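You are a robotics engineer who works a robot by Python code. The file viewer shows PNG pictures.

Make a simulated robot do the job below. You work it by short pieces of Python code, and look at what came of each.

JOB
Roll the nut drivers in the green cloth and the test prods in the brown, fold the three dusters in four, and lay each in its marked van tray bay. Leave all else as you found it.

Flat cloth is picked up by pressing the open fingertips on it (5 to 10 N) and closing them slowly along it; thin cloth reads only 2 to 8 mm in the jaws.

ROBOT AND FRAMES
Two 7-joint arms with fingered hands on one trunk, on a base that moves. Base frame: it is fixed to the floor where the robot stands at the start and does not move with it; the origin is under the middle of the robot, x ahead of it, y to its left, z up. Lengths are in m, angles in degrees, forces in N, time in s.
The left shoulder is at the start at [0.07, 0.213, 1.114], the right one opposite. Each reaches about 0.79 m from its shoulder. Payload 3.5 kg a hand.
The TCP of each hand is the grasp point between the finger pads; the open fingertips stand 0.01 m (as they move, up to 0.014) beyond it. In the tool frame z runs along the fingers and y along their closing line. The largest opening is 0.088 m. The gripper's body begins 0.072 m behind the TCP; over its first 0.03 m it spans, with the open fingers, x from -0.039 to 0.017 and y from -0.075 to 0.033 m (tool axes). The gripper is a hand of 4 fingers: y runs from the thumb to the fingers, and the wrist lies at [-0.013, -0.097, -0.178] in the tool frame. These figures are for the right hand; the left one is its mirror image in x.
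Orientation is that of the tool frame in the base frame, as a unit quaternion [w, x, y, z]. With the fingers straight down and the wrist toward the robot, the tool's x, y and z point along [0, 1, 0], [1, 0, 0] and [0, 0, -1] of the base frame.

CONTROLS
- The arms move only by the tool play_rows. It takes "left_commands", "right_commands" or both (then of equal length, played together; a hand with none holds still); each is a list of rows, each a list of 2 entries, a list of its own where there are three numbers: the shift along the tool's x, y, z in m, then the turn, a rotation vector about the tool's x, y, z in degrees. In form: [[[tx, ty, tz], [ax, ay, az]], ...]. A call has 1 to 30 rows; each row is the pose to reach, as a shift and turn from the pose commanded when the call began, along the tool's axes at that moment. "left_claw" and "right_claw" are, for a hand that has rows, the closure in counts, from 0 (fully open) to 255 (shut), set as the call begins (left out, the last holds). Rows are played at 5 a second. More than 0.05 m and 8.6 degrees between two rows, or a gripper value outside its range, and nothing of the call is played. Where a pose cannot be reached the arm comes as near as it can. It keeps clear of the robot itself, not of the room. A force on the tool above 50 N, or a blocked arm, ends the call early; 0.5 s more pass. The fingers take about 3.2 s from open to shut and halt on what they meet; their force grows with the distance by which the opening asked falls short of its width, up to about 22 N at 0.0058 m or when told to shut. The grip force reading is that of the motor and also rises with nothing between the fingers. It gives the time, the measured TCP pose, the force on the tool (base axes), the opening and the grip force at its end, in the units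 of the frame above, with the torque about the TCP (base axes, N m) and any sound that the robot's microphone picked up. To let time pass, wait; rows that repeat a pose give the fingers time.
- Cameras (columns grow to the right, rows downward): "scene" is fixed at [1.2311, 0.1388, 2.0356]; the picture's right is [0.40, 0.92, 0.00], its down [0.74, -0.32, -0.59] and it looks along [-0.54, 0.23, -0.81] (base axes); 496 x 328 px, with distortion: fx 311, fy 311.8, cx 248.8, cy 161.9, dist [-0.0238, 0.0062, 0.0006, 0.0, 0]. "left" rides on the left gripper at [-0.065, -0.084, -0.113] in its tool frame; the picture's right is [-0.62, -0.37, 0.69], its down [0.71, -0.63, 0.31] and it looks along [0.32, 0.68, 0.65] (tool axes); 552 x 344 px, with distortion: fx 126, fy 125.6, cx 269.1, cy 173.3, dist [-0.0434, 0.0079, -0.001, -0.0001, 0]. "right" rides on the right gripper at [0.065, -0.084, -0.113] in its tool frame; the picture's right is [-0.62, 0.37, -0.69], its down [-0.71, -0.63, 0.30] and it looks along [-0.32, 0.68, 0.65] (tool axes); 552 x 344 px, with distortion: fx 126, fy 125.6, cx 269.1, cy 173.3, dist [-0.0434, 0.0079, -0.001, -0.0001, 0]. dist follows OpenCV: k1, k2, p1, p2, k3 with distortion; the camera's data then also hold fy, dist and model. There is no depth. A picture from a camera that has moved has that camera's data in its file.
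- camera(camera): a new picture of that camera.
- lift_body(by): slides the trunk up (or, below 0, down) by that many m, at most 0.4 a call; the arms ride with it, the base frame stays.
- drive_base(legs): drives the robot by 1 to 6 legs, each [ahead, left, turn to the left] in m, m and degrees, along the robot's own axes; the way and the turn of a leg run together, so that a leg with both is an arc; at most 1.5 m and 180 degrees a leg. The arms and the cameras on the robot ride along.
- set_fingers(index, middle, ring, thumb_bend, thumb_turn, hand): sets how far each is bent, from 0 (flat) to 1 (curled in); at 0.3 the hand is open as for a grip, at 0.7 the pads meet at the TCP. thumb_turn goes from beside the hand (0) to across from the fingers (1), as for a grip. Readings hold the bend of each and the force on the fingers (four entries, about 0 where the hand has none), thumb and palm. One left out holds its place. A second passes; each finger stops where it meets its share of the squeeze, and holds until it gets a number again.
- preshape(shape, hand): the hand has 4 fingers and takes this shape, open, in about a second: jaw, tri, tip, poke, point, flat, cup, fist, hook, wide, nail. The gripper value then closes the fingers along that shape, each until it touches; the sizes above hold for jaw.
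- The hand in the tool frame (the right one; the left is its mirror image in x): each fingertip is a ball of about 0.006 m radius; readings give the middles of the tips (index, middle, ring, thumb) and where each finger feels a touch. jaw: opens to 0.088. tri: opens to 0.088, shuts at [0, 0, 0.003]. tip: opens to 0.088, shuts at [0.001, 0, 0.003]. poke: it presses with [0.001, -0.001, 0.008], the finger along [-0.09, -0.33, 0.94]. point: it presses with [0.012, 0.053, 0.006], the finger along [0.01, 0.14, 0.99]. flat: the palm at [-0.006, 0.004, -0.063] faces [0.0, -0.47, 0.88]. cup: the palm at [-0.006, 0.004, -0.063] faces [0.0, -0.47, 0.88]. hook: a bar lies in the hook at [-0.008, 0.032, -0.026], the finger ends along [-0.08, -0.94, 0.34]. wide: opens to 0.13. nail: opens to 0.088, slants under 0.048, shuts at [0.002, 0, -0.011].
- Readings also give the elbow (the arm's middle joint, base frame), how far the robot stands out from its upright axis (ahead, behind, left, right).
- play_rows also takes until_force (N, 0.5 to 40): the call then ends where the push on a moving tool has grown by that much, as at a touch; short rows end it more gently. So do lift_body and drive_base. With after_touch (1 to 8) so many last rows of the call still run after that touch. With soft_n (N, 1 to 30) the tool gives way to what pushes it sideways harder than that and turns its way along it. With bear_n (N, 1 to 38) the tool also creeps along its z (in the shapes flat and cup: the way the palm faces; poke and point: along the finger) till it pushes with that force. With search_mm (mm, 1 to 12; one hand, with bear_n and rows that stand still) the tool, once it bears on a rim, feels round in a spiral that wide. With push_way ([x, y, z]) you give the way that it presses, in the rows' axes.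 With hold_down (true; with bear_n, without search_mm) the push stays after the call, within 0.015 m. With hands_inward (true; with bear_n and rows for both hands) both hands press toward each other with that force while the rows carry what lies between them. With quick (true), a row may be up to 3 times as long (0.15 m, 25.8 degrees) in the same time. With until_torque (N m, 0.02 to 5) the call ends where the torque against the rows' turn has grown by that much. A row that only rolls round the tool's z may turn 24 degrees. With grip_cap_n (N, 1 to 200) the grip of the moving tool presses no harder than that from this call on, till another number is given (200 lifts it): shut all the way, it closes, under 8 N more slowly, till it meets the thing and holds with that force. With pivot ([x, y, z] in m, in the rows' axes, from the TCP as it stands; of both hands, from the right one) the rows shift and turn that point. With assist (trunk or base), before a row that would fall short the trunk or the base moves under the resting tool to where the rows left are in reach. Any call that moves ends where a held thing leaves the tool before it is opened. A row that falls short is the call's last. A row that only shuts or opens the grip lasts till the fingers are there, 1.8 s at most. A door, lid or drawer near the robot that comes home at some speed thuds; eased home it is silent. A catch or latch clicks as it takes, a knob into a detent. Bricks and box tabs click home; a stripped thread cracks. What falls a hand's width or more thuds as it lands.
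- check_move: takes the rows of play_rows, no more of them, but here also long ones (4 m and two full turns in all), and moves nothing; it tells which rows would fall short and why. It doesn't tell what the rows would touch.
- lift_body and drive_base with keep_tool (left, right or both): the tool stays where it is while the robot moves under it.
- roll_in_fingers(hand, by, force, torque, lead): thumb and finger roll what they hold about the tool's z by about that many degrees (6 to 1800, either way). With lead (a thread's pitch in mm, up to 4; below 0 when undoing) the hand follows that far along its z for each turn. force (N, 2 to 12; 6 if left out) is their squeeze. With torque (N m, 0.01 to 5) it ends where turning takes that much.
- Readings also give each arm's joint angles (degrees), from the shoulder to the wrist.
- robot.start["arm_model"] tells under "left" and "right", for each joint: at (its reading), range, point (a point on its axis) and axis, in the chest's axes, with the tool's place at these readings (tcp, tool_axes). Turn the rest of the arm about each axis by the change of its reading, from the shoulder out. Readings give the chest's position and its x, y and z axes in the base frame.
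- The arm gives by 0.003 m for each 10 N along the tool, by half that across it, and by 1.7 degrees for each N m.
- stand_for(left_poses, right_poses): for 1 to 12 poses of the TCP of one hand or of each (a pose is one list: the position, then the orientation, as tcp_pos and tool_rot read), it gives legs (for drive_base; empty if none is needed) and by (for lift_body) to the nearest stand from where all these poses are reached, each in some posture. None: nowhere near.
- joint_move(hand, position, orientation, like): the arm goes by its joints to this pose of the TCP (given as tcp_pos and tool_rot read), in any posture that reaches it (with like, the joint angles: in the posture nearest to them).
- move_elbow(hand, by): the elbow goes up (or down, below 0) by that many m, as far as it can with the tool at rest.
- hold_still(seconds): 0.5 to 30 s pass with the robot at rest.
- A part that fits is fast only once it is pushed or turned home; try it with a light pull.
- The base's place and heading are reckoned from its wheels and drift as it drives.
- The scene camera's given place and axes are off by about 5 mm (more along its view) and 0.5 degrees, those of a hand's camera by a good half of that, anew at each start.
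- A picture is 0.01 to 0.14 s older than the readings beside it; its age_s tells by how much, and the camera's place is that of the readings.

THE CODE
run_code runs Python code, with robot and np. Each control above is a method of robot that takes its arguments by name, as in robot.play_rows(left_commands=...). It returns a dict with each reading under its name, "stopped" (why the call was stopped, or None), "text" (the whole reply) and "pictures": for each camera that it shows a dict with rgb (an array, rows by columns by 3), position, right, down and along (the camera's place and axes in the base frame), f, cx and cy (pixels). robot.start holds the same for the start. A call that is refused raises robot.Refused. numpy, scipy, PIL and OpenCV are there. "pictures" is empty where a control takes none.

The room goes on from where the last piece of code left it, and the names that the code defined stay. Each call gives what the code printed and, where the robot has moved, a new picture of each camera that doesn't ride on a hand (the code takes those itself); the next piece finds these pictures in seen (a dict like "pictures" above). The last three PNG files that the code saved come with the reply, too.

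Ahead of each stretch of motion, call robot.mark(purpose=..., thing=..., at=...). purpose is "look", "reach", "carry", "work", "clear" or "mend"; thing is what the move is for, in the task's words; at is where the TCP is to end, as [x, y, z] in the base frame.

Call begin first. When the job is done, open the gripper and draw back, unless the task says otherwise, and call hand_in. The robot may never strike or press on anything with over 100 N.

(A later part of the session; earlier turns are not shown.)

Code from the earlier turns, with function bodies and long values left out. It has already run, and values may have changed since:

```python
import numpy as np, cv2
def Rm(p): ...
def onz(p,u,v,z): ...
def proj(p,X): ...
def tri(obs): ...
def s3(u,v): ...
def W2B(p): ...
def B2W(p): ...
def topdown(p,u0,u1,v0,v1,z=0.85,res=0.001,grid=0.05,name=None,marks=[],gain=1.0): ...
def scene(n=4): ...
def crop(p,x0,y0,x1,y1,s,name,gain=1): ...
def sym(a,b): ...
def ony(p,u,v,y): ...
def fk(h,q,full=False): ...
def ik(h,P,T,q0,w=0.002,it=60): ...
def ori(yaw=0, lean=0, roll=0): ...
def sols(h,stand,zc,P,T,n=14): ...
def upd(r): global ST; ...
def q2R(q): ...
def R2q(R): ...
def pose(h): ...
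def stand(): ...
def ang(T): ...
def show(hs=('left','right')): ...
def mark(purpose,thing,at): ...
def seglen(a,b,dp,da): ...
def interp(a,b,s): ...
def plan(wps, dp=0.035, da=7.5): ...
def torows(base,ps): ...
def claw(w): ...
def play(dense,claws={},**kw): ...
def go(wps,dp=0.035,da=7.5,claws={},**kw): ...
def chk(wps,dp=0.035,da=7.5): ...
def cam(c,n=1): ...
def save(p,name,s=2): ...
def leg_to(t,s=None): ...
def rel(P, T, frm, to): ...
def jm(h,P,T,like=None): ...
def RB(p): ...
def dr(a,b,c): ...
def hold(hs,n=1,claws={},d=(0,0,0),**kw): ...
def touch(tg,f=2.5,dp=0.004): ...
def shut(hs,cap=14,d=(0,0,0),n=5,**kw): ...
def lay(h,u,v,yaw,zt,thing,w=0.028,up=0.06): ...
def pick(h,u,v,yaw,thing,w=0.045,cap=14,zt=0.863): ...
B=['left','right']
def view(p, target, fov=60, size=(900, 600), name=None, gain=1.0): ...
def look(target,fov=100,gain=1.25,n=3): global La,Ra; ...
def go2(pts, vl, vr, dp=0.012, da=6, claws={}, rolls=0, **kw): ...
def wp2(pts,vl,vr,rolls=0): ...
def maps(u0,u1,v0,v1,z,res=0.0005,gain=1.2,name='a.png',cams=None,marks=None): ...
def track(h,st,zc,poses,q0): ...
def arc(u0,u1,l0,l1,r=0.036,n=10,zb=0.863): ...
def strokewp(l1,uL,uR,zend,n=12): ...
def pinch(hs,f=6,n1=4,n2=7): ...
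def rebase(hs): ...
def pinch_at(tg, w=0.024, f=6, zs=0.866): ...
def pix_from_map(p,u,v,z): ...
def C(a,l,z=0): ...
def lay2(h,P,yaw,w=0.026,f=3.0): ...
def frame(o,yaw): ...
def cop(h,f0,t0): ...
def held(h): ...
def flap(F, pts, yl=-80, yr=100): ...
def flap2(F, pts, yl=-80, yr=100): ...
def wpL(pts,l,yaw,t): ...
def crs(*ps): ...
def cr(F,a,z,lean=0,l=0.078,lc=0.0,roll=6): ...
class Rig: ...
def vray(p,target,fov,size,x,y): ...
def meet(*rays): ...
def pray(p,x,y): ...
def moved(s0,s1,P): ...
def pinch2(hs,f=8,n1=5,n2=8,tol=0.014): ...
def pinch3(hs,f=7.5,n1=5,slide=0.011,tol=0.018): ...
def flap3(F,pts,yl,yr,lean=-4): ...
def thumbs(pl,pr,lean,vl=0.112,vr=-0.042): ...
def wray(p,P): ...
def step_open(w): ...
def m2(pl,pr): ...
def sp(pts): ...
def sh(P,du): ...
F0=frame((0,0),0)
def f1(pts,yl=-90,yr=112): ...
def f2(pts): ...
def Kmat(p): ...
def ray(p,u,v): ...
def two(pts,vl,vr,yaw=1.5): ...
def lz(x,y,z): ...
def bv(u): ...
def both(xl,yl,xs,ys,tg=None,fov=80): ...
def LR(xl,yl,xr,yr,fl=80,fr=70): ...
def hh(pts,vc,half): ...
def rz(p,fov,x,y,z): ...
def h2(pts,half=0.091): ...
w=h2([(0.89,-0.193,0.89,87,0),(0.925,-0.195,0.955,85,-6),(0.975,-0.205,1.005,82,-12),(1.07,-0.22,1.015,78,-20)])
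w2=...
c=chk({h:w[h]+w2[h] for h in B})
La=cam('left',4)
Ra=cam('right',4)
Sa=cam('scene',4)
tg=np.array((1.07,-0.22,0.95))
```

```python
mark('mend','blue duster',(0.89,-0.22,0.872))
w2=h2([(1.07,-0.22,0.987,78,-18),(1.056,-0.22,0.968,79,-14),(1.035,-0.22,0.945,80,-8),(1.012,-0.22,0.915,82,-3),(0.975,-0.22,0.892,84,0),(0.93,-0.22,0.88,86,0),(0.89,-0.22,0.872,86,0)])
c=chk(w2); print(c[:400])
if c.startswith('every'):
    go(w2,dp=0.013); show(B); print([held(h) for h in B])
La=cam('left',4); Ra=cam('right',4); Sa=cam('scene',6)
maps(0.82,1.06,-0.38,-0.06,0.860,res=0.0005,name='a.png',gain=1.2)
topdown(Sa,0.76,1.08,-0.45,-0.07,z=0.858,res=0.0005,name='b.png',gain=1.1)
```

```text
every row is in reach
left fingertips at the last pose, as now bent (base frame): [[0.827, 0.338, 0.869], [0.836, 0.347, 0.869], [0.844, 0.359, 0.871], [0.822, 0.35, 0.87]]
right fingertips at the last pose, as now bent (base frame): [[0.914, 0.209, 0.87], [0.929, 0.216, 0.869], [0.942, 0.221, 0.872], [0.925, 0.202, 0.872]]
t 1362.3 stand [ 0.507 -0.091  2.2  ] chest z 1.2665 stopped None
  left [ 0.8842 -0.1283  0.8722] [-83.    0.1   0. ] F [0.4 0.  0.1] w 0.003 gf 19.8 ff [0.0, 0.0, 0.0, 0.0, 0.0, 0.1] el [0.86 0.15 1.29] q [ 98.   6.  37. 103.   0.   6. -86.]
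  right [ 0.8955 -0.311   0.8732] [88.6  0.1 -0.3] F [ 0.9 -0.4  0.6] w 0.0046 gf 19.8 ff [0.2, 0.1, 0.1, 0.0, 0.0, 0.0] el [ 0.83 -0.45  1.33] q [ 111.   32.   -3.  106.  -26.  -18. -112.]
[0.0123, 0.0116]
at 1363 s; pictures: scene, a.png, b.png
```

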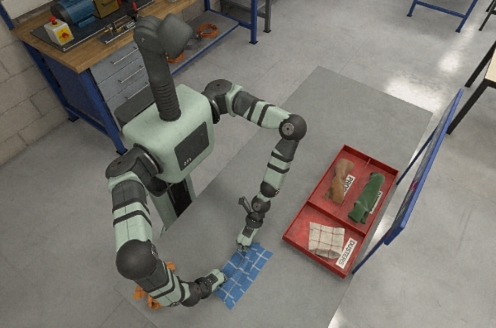

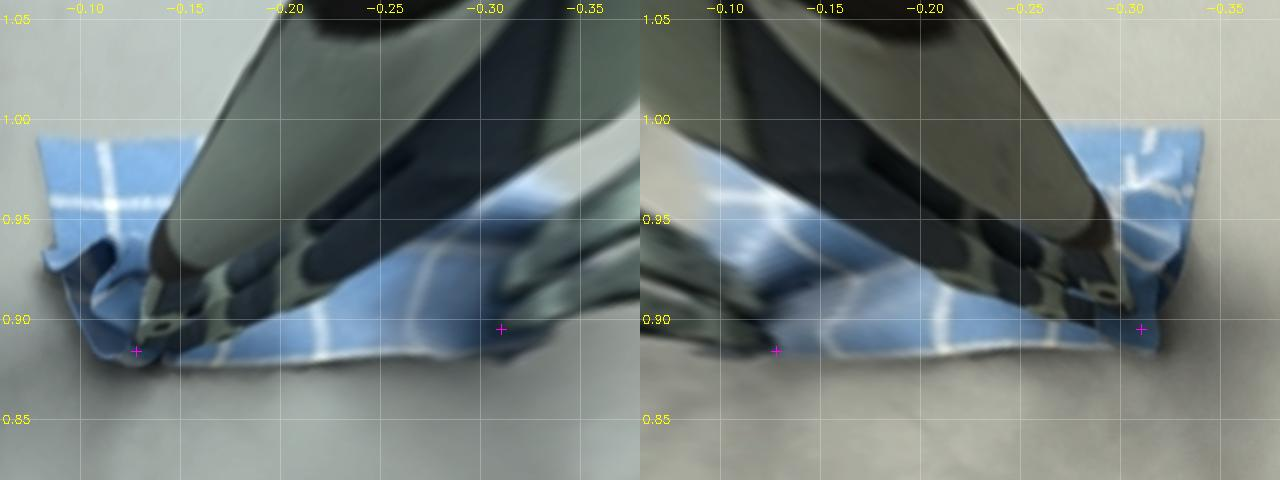

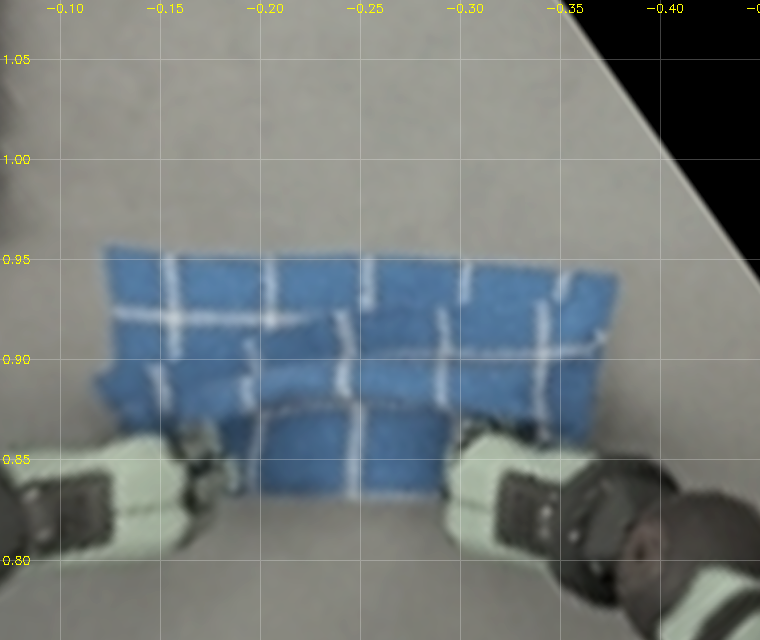

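```python
mark('clear','blue duster',(0.90,-0.22,0.94))
hold(B,4,claws={h:claw(0.034) for h in B})
w={'left':[((0.885,-0.126,0.90),ori(-83,0)),((0.915,-0.115,0.94),ori(-83,0))],'right':[((0.896,-0.313,0.90),ori(89,0)),((0.925,-0.325,0.94),ori(89,0))]}
go(w,dp=0.016); show(B)
La=cam('left',6); Ra=cam('right',6); Sa=cam('scene',6)
maps(0.82,1.06,-0.38,-0.06,0.860,res=0.0005,name='a.png',gain=1.2)
view(La,(0.93,-0.12,0.865),fov=55,name='b.png',gain=1.2); view(Ra,(0.93,-0.14,0.865),fov=50,name='c.png',gain=1.2)
```

```text
t 1366.0 stand [ 0.507 -0.091  2.2  ] chest z 1.2665 stopped None
  left [ 0.9149 -0.115   0.9401] [-83.    0.1  -0.1] F [0.2 0.2 0.1] w 0.0337 gf 0.0 ff [0.0, 0.1, 0.0, 0.1, 0.0, 0.1] el [0.85 0.17 1.34] q [110.  10.  38. 106.   3.  -2. -82.]
  right [ 0.9248 -0.3246  0.94  ] [89.2 -0.1  0.3] F [ 1.  -0.9  1.1] w 0.035 gf 0.2 ff [0.0, 0.0, 0.0, 0.0, 0.0, 0.0] el [ 0.81 -0.45  1.38] q [ 124.   31.   -6.  106.  -25.  -28. -106.]
at 1366 s; pictures: scene, a.png, b.png, c.png
```

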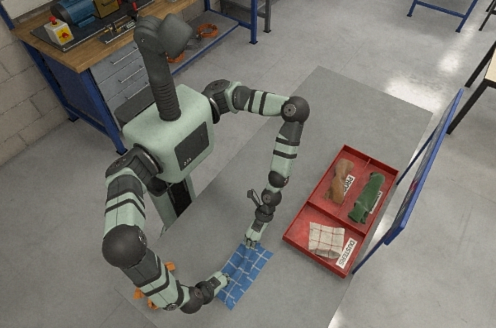

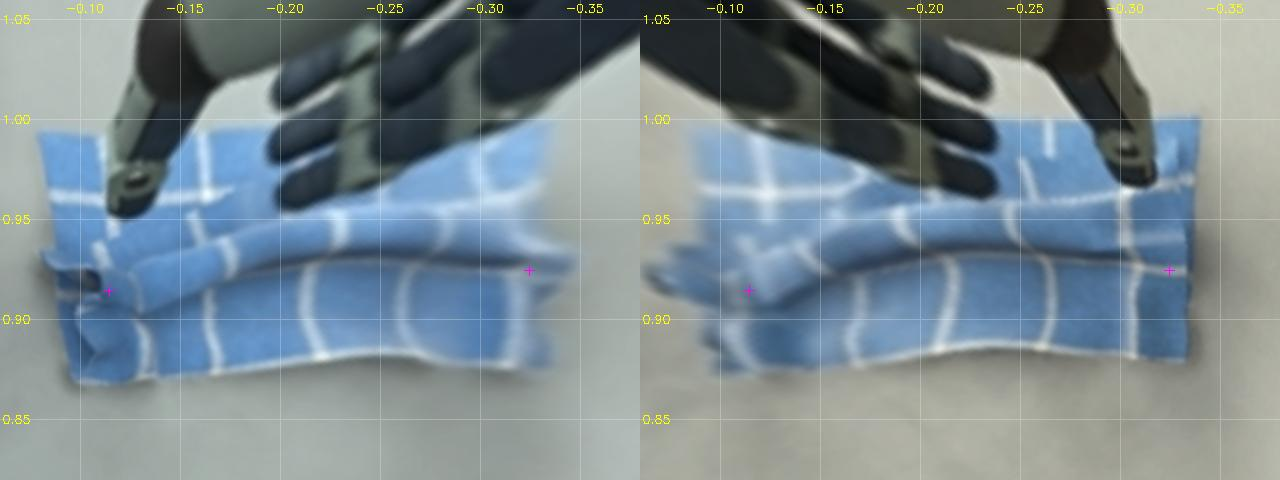

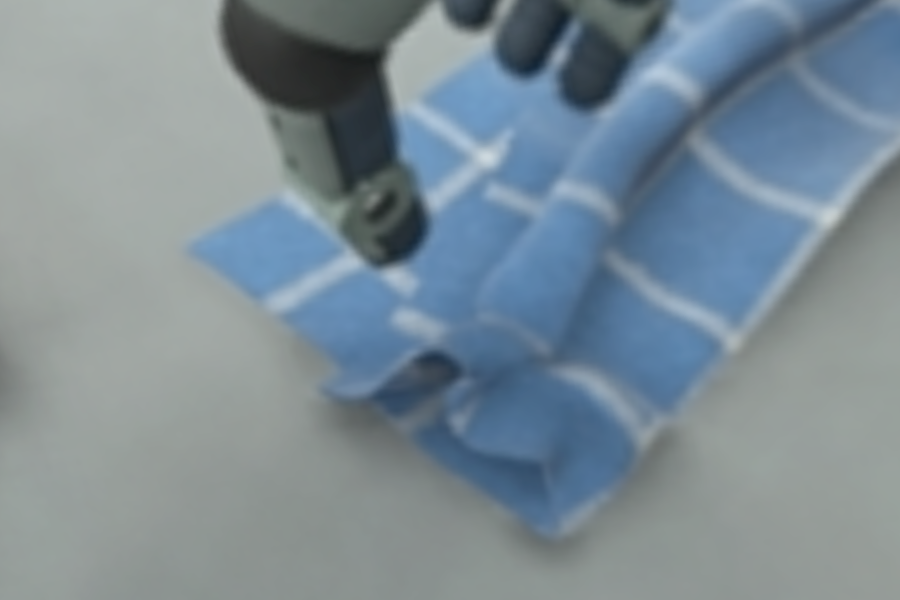

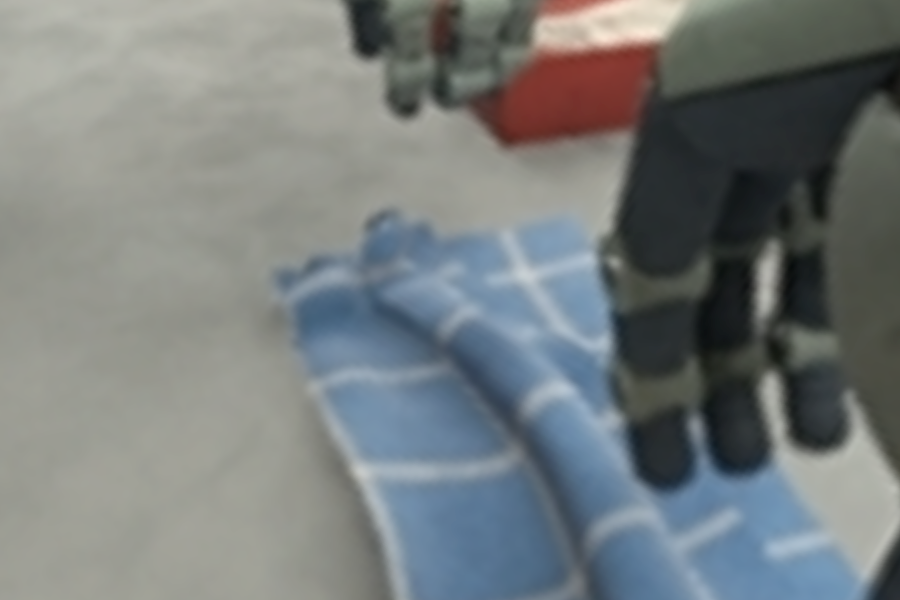

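```python
mark('mend','blue duster',(0.925,-0.225,0.87))
w={'left':[((0.915,-0.128,0.935),ori(-38,0)),((0.914,-0.137,0.912),ori(8,0.3))],'right':[((0.93,-0.318,0.935),ori(45,0)),((0.934,-0.311,0.913),ori(2,0))]}
c=chk(w); print(c[:300])
if c.startswith('every'):
    go(w,dp=0.025,claws={h:claw(0.032) for h in B}); show(B)
La=cam('left',6); Ra=cam('right',6)
maps(0.84,1.04,-0.36,-0.06,0.875,res=0.0004,name='a.png',gain=1.2)
```

```text
every row is in reach
left fingertips at the last pose, as now bent (base frame): [[0.873, 0.368, 0.909], [0.864, 0.379, 0.909], [0.855, 0.39, 0.911], [0.834, 0.343, 0.909]]
right fingertips at the last pose, as now bent (base frame): [[0.976, 0.237, 0.909], [0.985, 0.226, 0.909], [0.991, 0.213, 0.9
t 1369.3 stand [ 0.507 -0.091  2.2  ] chest z 1.2671 stopped None
  left [ 0.9142 -0.1368  0.9121] [ 8.   0.2 -0.5] F [0.3 0.2 0.1] w 0.0327 gf 0.2 ff [0.0, 0.1, 0.1, 0.0, 0.0, 0.1] el [0.84 0.02 1.29] q [ 98. -18.  57. 100.  74.  29.  38.]
  right [ 0.9342 -0.3109  0.9121] [ 2.  -0.2 -0.1] F [ 0.6 -0.6  0.6] w 0.031 gf 0.0 ff [0.1, 0.0, 0.0, 0.0, 0.0, 0.1] el [ 0.83 -0.43  1.37] q [118.  28.  10. 128.   8.  46. -23.]
at 1369 s; pictures: scene, a.png
```

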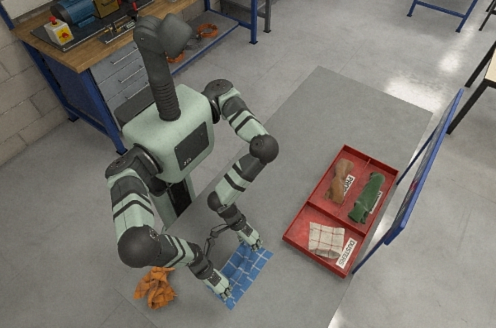

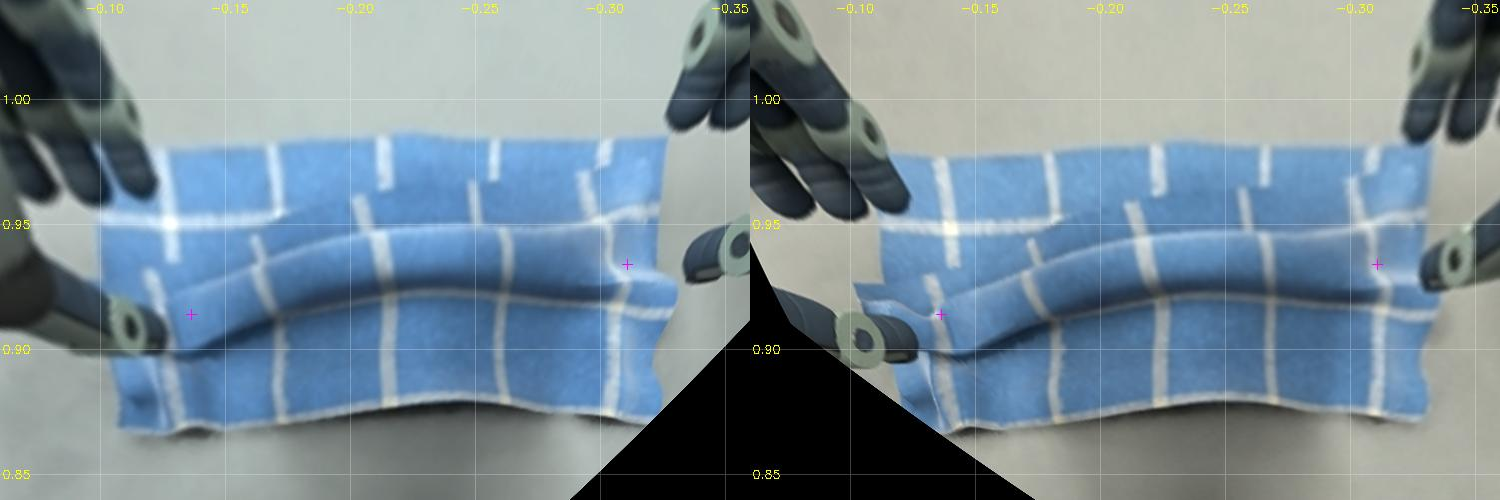

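```python
go({'left':[((0.912,-0.135,0.885),ori(10,0.3)),((0.912,-0.135,0.8685),ori(10,0.3))],'right':[((0.928,-0.309,0.886),ori(1,0)),((0.928,-0.309,0.8695),ori(1,0))]},dp=0.016); show(B)
shut(B,cap=20,n=7); show(B); print([held(h) for h in B])
if min(held(h) for h in B)>0.0065:
    go({h:[(pose(h)[0]+[0,0,0.045],pose(h)[1])] for h in B},dp=0.012); show(B); print([held(h) for h in B])
La=cam('left',4); Ra=cam('right',4); Sa=cam('scene',4)
view(La,pose('right')[0]-[0,0,0.02],fov=55,name='a.png',gain=1.2); view(Ra,pose('left')[0]-[0,0,0.02],fov=55,name='b.png',gain=1.2)
topdown(Sa,0.76,1.08,-0.45,-0.07,z=0.858,res=0.0005,name='c.png',gain=1.1)
```

```text
t 1370.5 stand [ 0.507 -0.091  2.2  ] chest z 1.267 stopped None
  left [ 0.9127 -0.1351  0.8686] [ 9.6  0.5 -0.3] F [ 0.   1.6 -0.3] w 0.0327 gf 0.1 ff [0.0, 0.1, 0.1, 0.0, 0.0, 0.0] el [0.84 0.01 1.26] q [ 92. -20.  51.  94.  71.  32.  37.]
  right [ 0.9278 -0.309   0.8694] [1.3 0.2 0.6] F [ 0.8 -2.1  1.1] w 0.031 gf 0.1 ff [0.0, 0.1, 0.1, 0.1, 0.0, 0.0] el [ 0.84 -0.43  1.32] q [109.  28.  11. 124.   3.  49. -27.]
t 1374.0 stand [ 0.507 -0.091  2.2  ] chest z 1.267 stopped None
  left [ 0.9115 -0.135   0.8685] [ 9.6  0.5 -0.3] F [0.4 1.2 0.8] w 0.0 gf 19.5 ff [0.0, 0.1, 0.0, 0.0, 0.0, 0.0] el [0.84 0.01 1.26] q [ 92. -20.  51.  94.  71.  32.  37.]
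  right [ 0.9276 -0.3091  0.8695] [1.4 0.2 0.6] F [ 0.8 -1.9  0.7] w 0.0 gf 20.2 ff [0.0, 0.0, 0.0, 0.1, 0.0, 0.0] el [ 0.84 -0.43  1.32] q [109.  28.  11. 124.   3.  50. -27.]
[0.0105, 0.0064]
at 1375 s; pictures: scene, a.png, b.png, c.png
```

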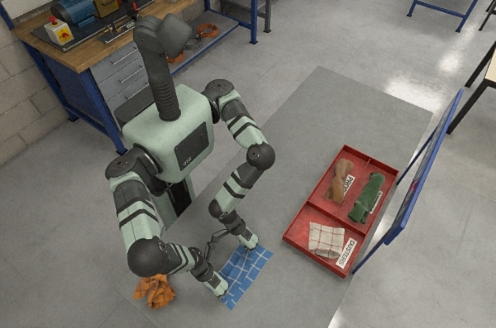

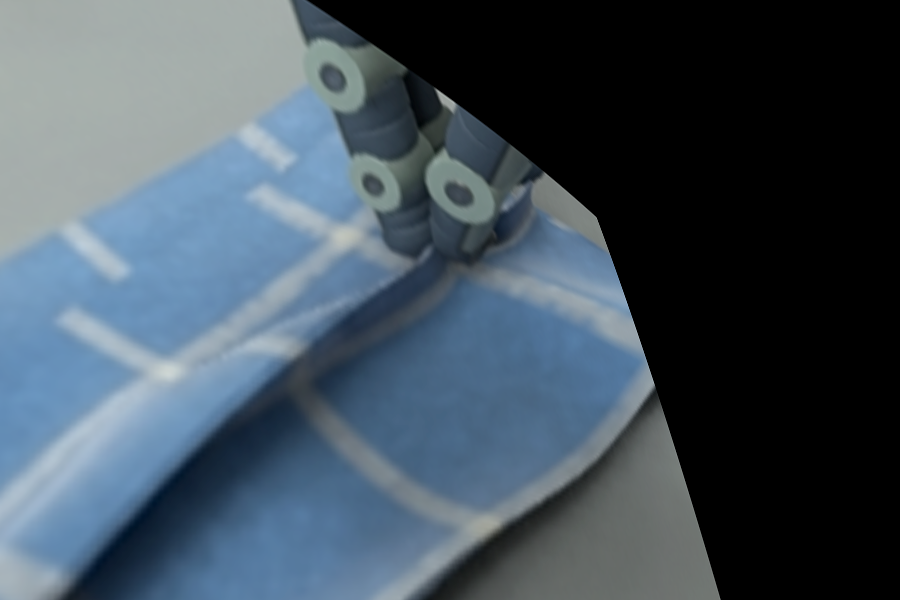

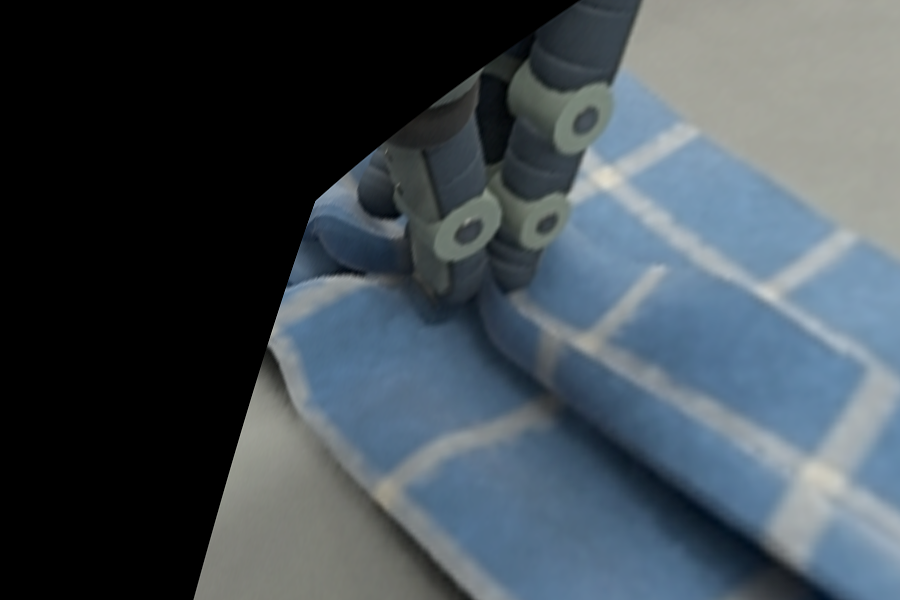

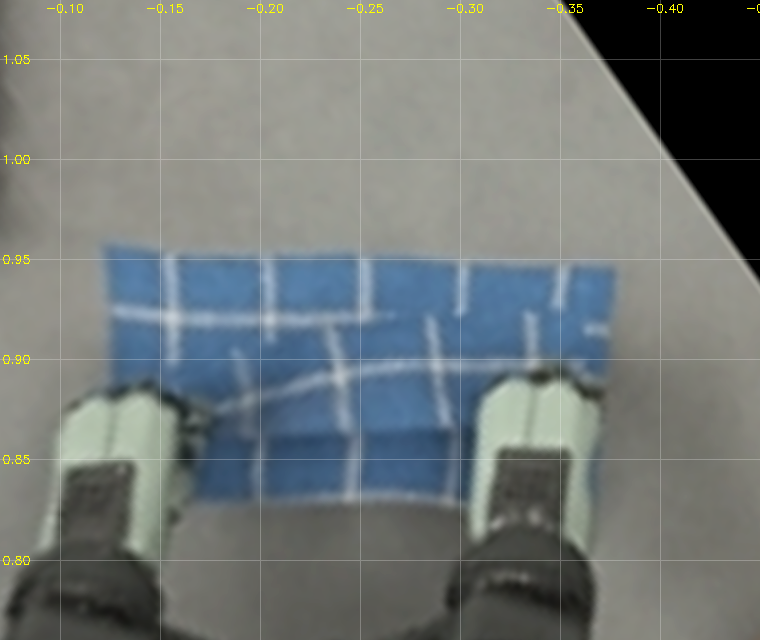

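```python
mark('mend','blue duster',(0.88,-0.222,1.09))
vl,vr=-0.133,-0.311
w={'left':[((0.913,-0.134,0.89),ori(2,0)),((0.91,vl,0.96),ori(0,0)),((0.905,vl,1.04),ori(0,0)),((0.885,vl,1.095),ori(0,0))],
   'right':[((0.927,-0.31,0.89),ori(2,0)),((0.92,vr,0.957),ori(3,0)),((0.912,vr,1.035),ori(3,0)),((0.892,vr,1.088),ori(3,0))]}
c=chk(w); print(c[:300])
if c.startswith('every'):
    go(w,dp=0.016); show(B); print([held(h) for h in B])
La=cam('left',4); Ra=cam('right',4); Sa=cam('scene',4)
tg=np.array((0.89,-0.222,1.0))
view(La,tg,fov=90,name='a.png',gain=1.3); view(Ra,tg,fov=90,name='b.png',gain=1.3); crop(Sa,190,220,300,328,7,'c.png',1.2)
```

```text
right hand would fall short: row 9, 10 (row 9: joint 4 at its end (1 is at the shoulder); short by 0.024 m and 0.0 degrees; the last pose is in reach with the trunk moved by -0.15 m; with assist the robot looks for a place from which the rows are in reach)
left fingertips at the last pose, as now be
at 1375 s; pictures: scene, a.png, b.png, c.png
```

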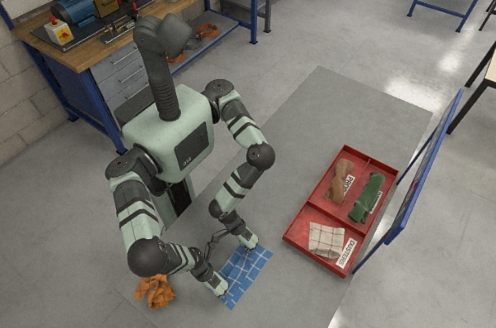

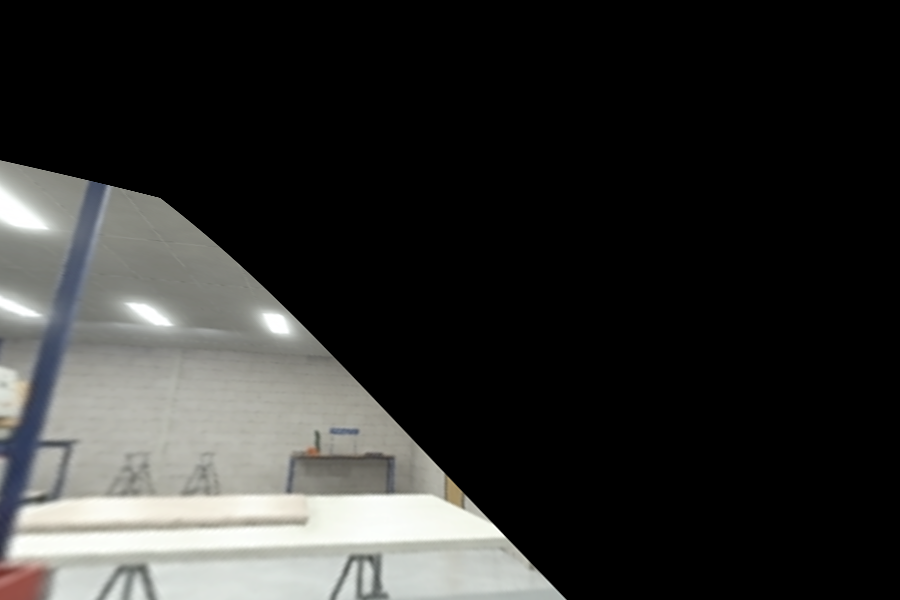

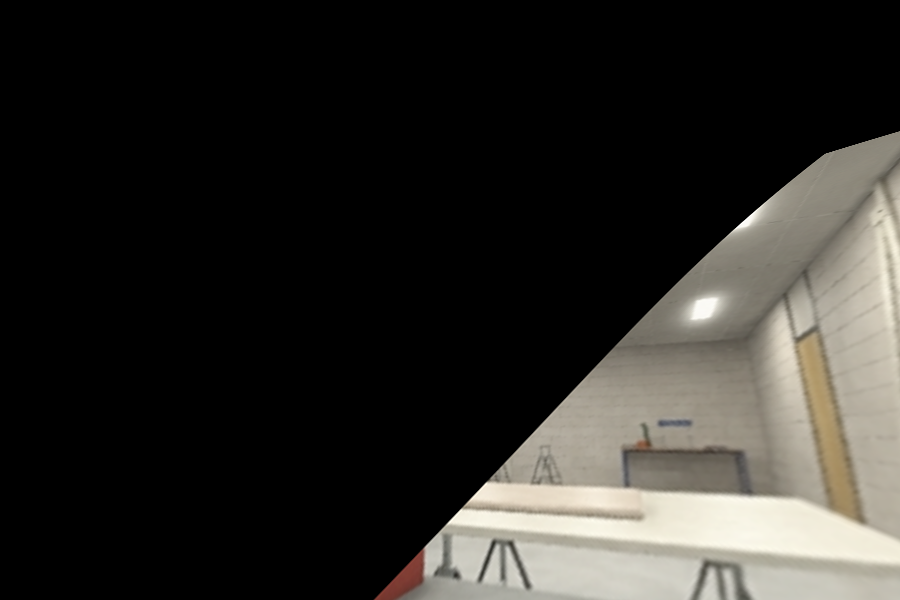

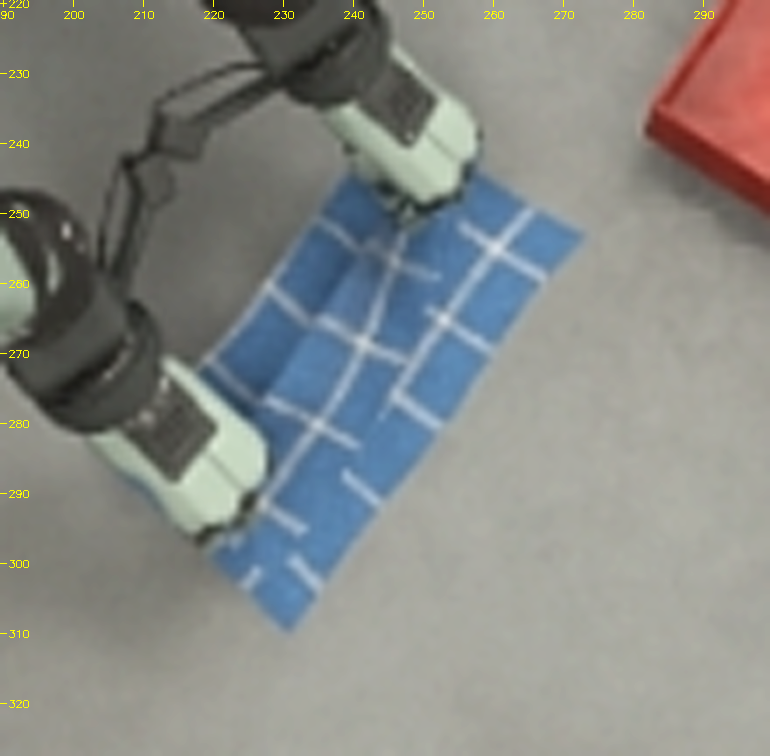

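```python
w={'left':[((0.913,-0.134,0.89),ori(1,0)),((0.912,vl,0.96),ori(-2,3)),((0.91,vl,1.04),ori(-2,7)),((0.905,vl,1.093),ori(-2,10))],
   'right':[((0.927,-0.31,0.89),ori(3,0)),((0.922,vr,0.957),ori(5,3)),((0.917,vr,1.035),ori(5,7)),((0.912,vr,1.087),ori(5,10))]}
c=chk(w); print(c[:300])
if c.startswith('every'):
    go(w,dp=0.016); show(B); print([held(h) for h in B])
La=cam('left',4); Ra=cam('right',4); Sa=cam('scene',4)
tg=np.array((0.90,-0.222,1.0))
view(La,tg,fov=90,name='a.png',gain=1.3); view(Ra,tg,fov=90,name='b.png',gain=1.3); crop(Sa,190,220,300,328,7,'c.png',1.2)
```

```text
every row is in reach
left fingertips at the last pose, as now bent (base frame): [[0.851, 0.352, 1.088], [0.838, 0.363, 1.089], [0.83, 0.374, 1.094], [0.84, 0.352, 1.09]]
right fingertips at the last pose, as now bent (base frame): [[0.937, 0.216, 1.083], [0.945, 0.203, 1.083], [0.952, 0.189, 1.087
t 1379.0 stand [ 0.507 -0.091  2.2  ] chest z 1.2667 stopped None
  left [ 0.9051 -0.1353  1.0936] [-1.5 10.1  0.5] F [ 0.2  0.1 -0.2] w 0.0 gf 19.8 ff [0.0, 0.0, 0.0, 0.1, 0.0, 0.0] el [0.8  0.08 1.44] q [128.  -4.  73. 110.  68.  -4.  20.]
  right [ 0.9118 -0.3086  1.0875] [ 4.7  9.8 -0.6] F [ 1.1 -0.8  1.2] w 0.0 gf 19.8 ff [0.0, 0.0, 0.0, 0.0, 0.0, 0.1] el [ 0.7  -0.42  1.51] q [162.  24.  10. 138.  23.   4. -12.]
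[0.0106, 0.0041]
at 1380 s; pictures: scene, a.png, b.png, c.png
```

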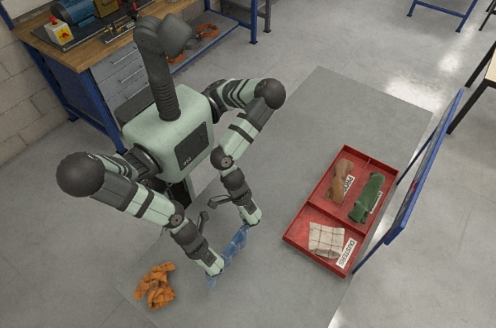

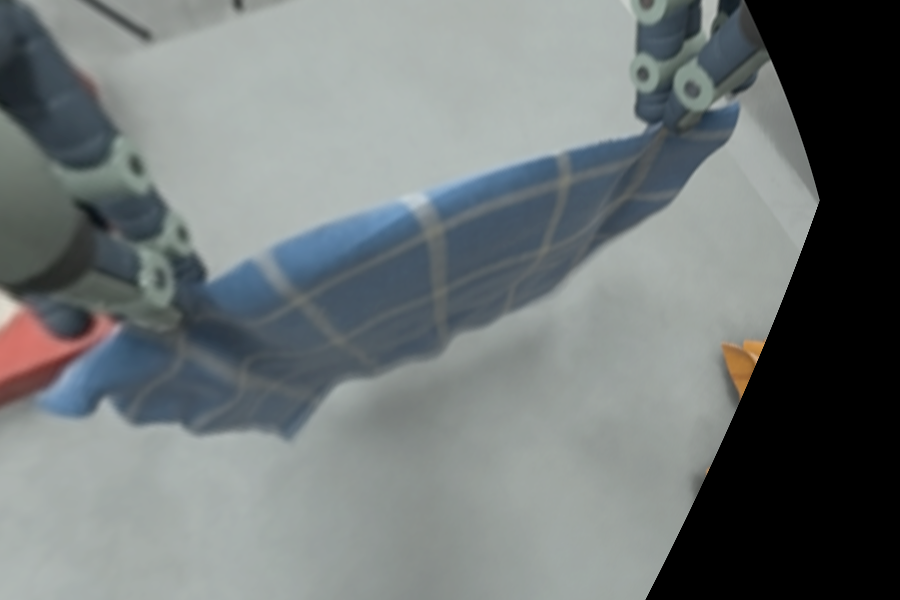

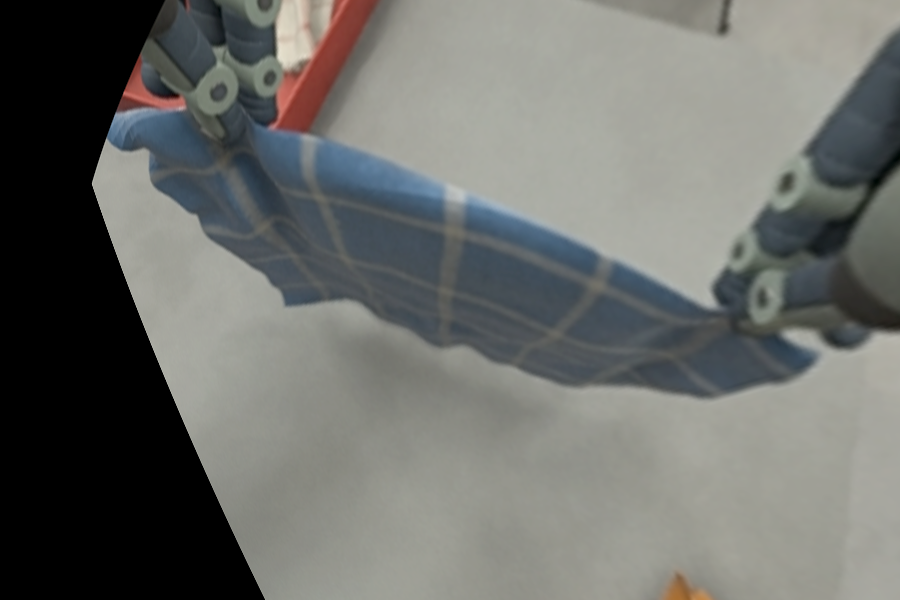

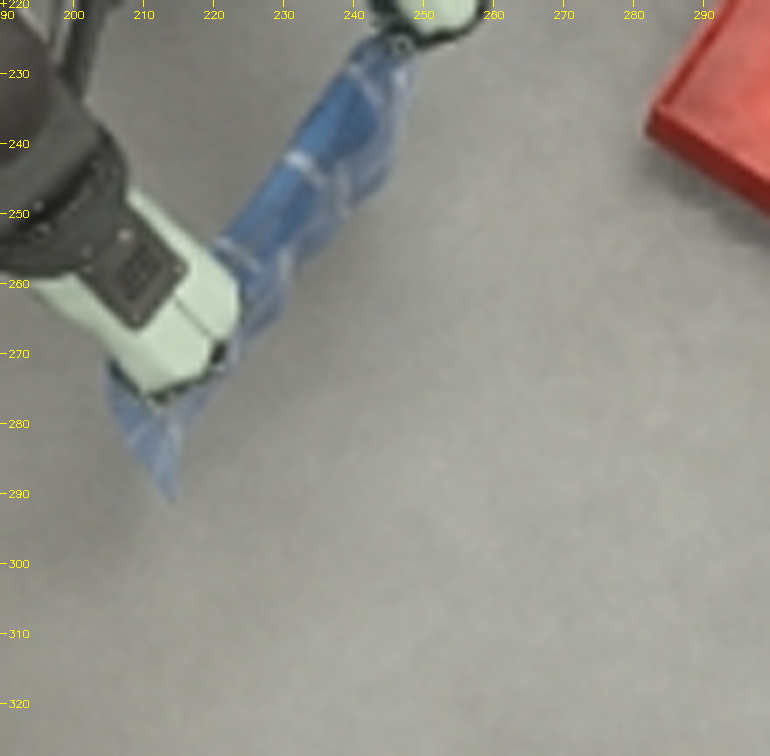

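```python
mark('mend','blue duster',(1.13,-0.222,0.878))
pts=[(0.91,1.062,10),(0.928,1.045,10),(0.975,1.01,11),(1.04,0.96,12),(1.095,0.912,12),(1.128,0.878,12)]
w={'left':[((u-0.003,vl,z+0.003*(z>0.95)),ori(-2,l)) for u,z,l in pts],'right':[((u+0.004,vr+0.001,z),ori(5,l)) for u,z,l in pts]}
c=chk(w); print(c[:300])
if c.startswith('every'):
    go(w,dp=0.015); show(B); print([held(h) for h in B])
La=cam('left',4); Ra=cam('right',4); Sa=cam('scene',4)
maps(0.88,1.18,-0.39,-0.06,0.857,res=0.0005,name='a.png',gain=1.1)
topdown(Sa,0.8,1.15,-0.45,-0.07,z=0.857,res=0.0005,name='b.png',gain=1.1)
```

```text
left hand would fall short: row 12 (row 12: joint 2 at its end (1 is at the shoulder); short by 0.023 m and 0.0 degrees; another posture of the arm reaches the last pose; with assist the robot looks for a place from which the rows are in reach)
left fingertips at the last pose, as now bent (base fra
at 1380 s; pictures: scene, a.png, b.png
```

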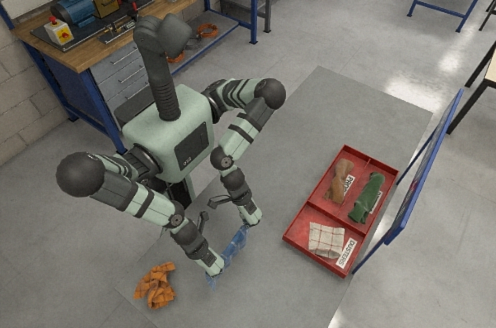

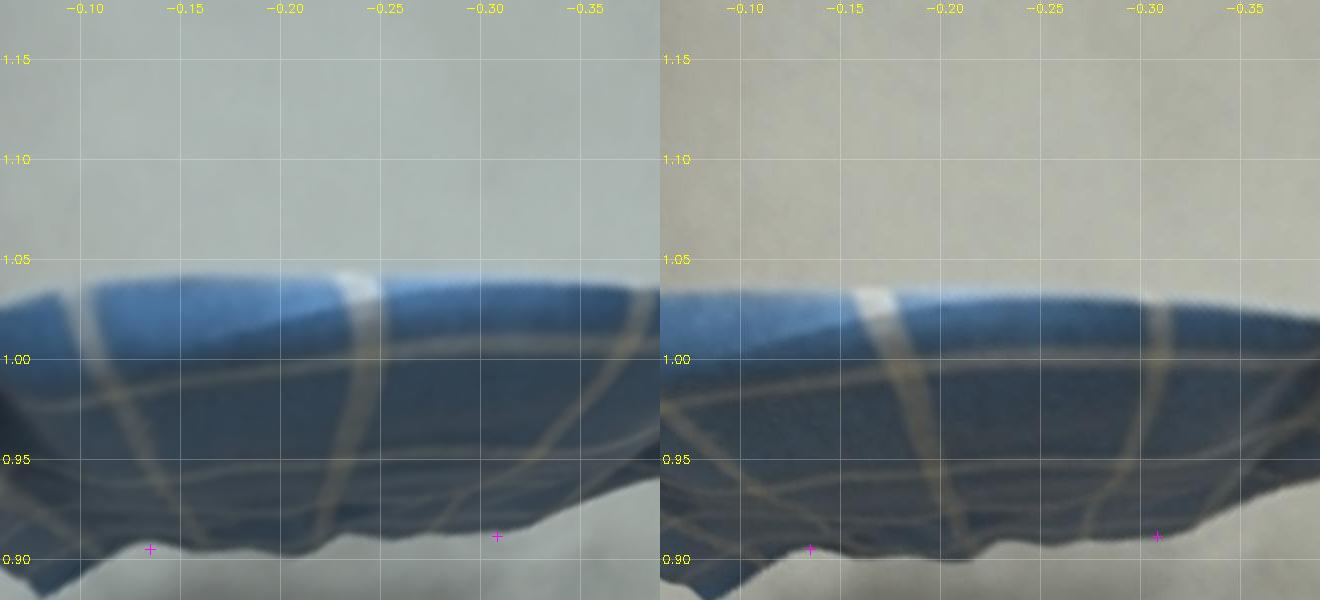

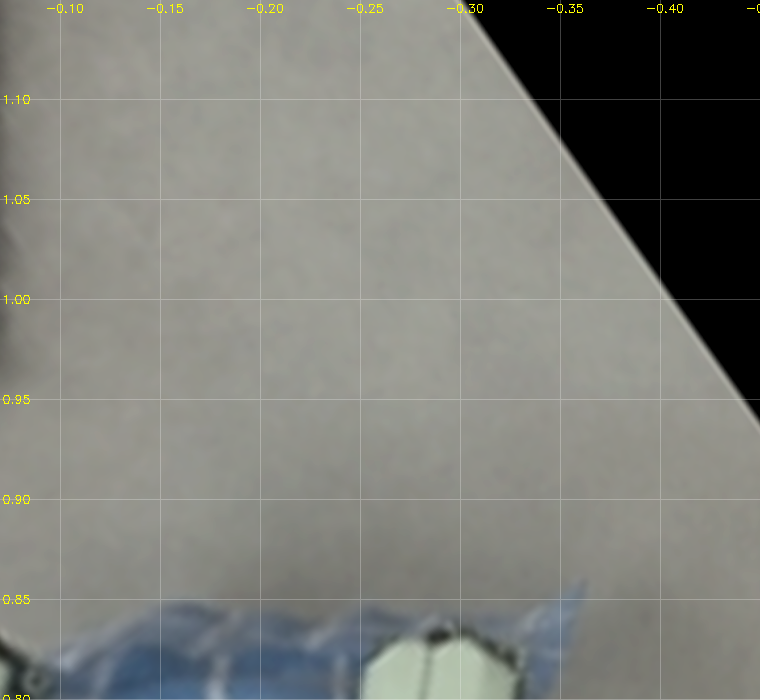

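```python
pts=[(0.91,1.062,10),(0.928,1.045,10),(0.975,1.01,8),(1.04,0.96,5),(1.095,0.912,2),(1.125,0.878,0)]
w={'left':[((u-0.003,vl+0.003,z+0.003*(z>0.95)),ori(-2,l)) for u,z,l in pts],'right':[((u+0.004,vr+0.005,z),ori(5,l)) for u,z,l in pts]}
c=chk(w); print(c[:300])
if c.startswith('every'):
    go(w,dp=0.015); show(B); print([held(h) for h in B])
La=cam('left',4); Ra=cam('right',4); Sa=cam('scene',4)
maps(0.88,1.18,-0.39,-0.06,0.857,res=0.0005,name='a.png',gain=1.1)
topdown(Sa,0.8,1.15,-0.45,-0.07,z=0.857,res=0.0005,name='b.png',gain=1.1)
```

```text
every row is in reach
left fingertips at the last pose, as now bent (base frame): [[1.035, 0.469, 0.873], [1.022, 0.48, 0.874], [1.014, 0.491, 0.878], [1.024, 0.469, 0.874]]
right fingertips at the last pose, as now bent (base frame): [[1.121, 0.331, 0.874], [1.13, 0.319, 0.874], [1.136, 0.304, 0.87
t 1385.8 stand [ 0.507 -0.091  2.2  ] chest z 1.2664 stopped None
  left [ 1.1221 -0.131   0.878 ] [-2.2 -0.2  0.3] F [0.3 0.2 0. ] w 0.0 gf 20.1 ff [0.1, 0.0, 0.1, 0.1, 0.0, 0.0] el [0.84 0.02 1.23] q [ 88. -19.  38.  46.  37.   5. -14.]
  right [ 1.128  -0.3057  0.8773] [5.  0.2 0.2] F [ 0.4 -0.9  1. ] w 0.0 gf 20.3 ff [0.1, 0.0, 0.1, 0.0, 0.1, 0.0] el [ 0.87 -0.37  1.3 ] q [103.  16.  15.  78.   5.  11. -22.]
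[0.0106, 0.0041]
at 1386 s; pictures: scene, a.png, b.png
```

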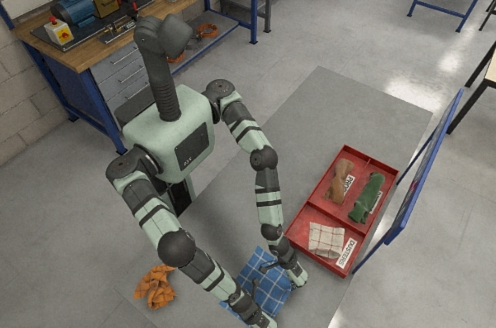

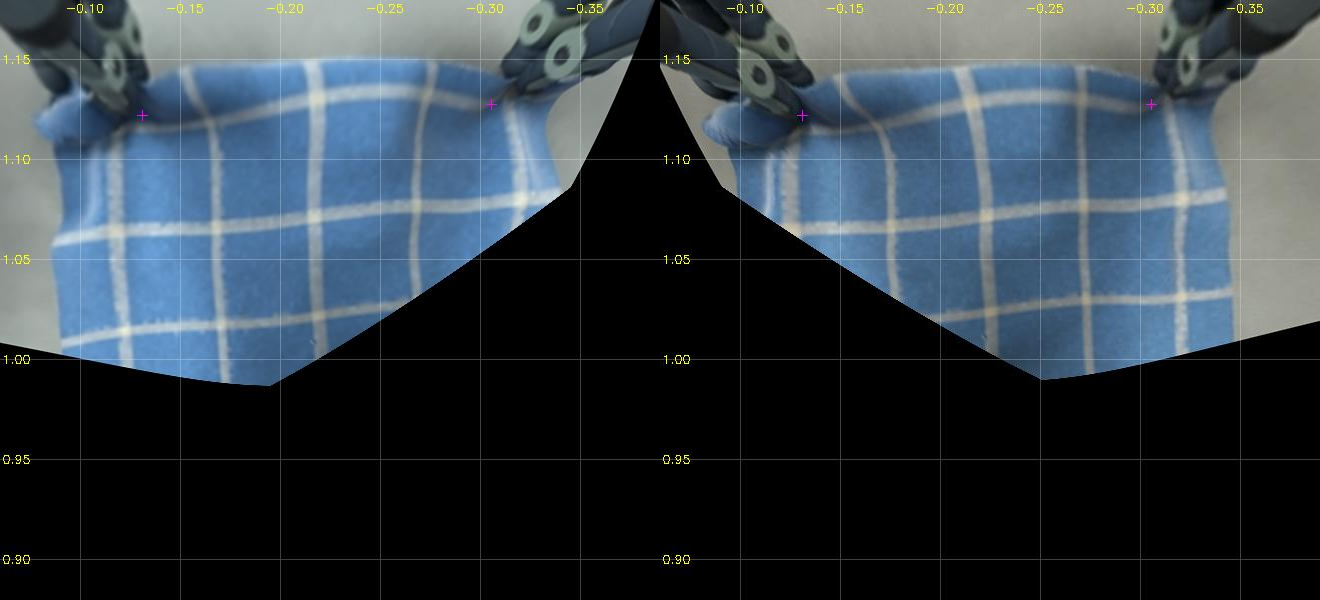

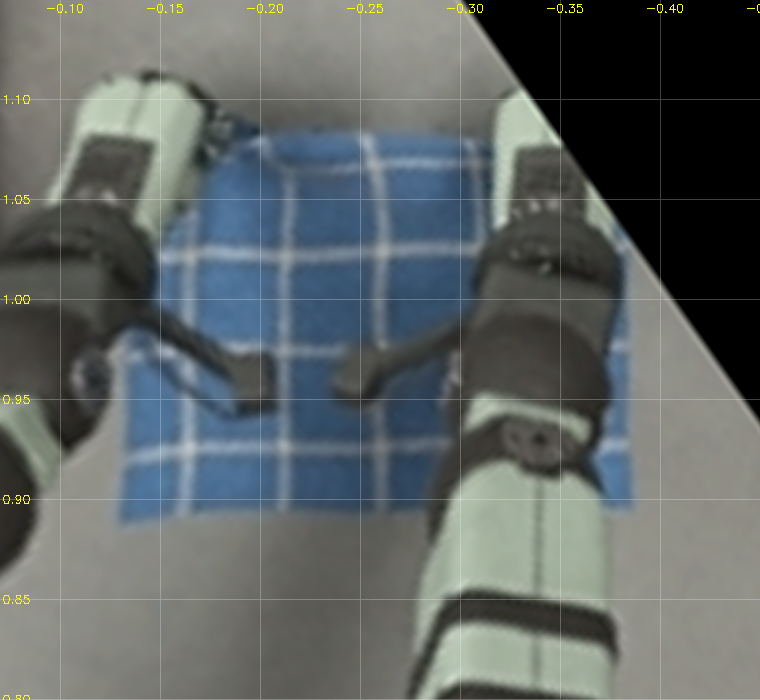

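```python
mark('reach','blue duster',(1.07,-0.22,0.866))
hold(B,4,claws={h:claw(0.034) for h in B})
w={'left':[((1.122,-0.13,0.905),ori(0,0)),((1.10,-0.125,0.92),ori(2,0)),((1.063,-0.119,0.905),ori(4,0.6))],'right':[((1.128,-0.307,0.905),ori(5,0)),((1.11,-0.313,0.92),ori(5,0)),((1.078,-0.319,0.906),ori(5,0))]}
c=chk(w); print(c[:60])
go(w,dp=0.016); show(B)
La=cam('left',6); Ra=cam('right',6); Sa=cam('scene',4)
maps(0.92,1.2,-0.39,-0.06,0.857,res=0.0005,name='a.png',gain=1.1)
view(La,(1.1,-0.28,0.86),fov=60,name='b.png',gain=1.1); view(Ra,(1.1,-0.16,0.86),fov=60,name='c.png',gain=1.1)
```

```text
every row is in reach
left fingertips at the last pose, as n
t 1390.4 stand [ 0.507 -0.091  2.2  ] chest z 1.2669 stopped None
  left [ 1.0632 -0.118   0.9056] [ 4.   0.4 -0.2] F [0.3 0.4 0.1] w 0.034 gf 0.1 ff [0.0, 0.1, 0.0, 0.0, 0.0, 0.0] el [0.85 0.05 1.28] q [ 97. -12.  47.  72.  49.  18.   1.]
  right [ 1.0784 -0.3193  0.9063] [4.8 0.2 0.2] F [ 1.1 -0.5  1.2] w 0.0353 gf 0.0 ff [0.0, 0.0, 0.1, 0.0, 0.0, 0.0] el [ 0.85 -0.4   1.35] q [112.  22.  13.  96.   6.  19. -25.]
at 1390 s; pictures: scene, a.png, b.png, c.png
```

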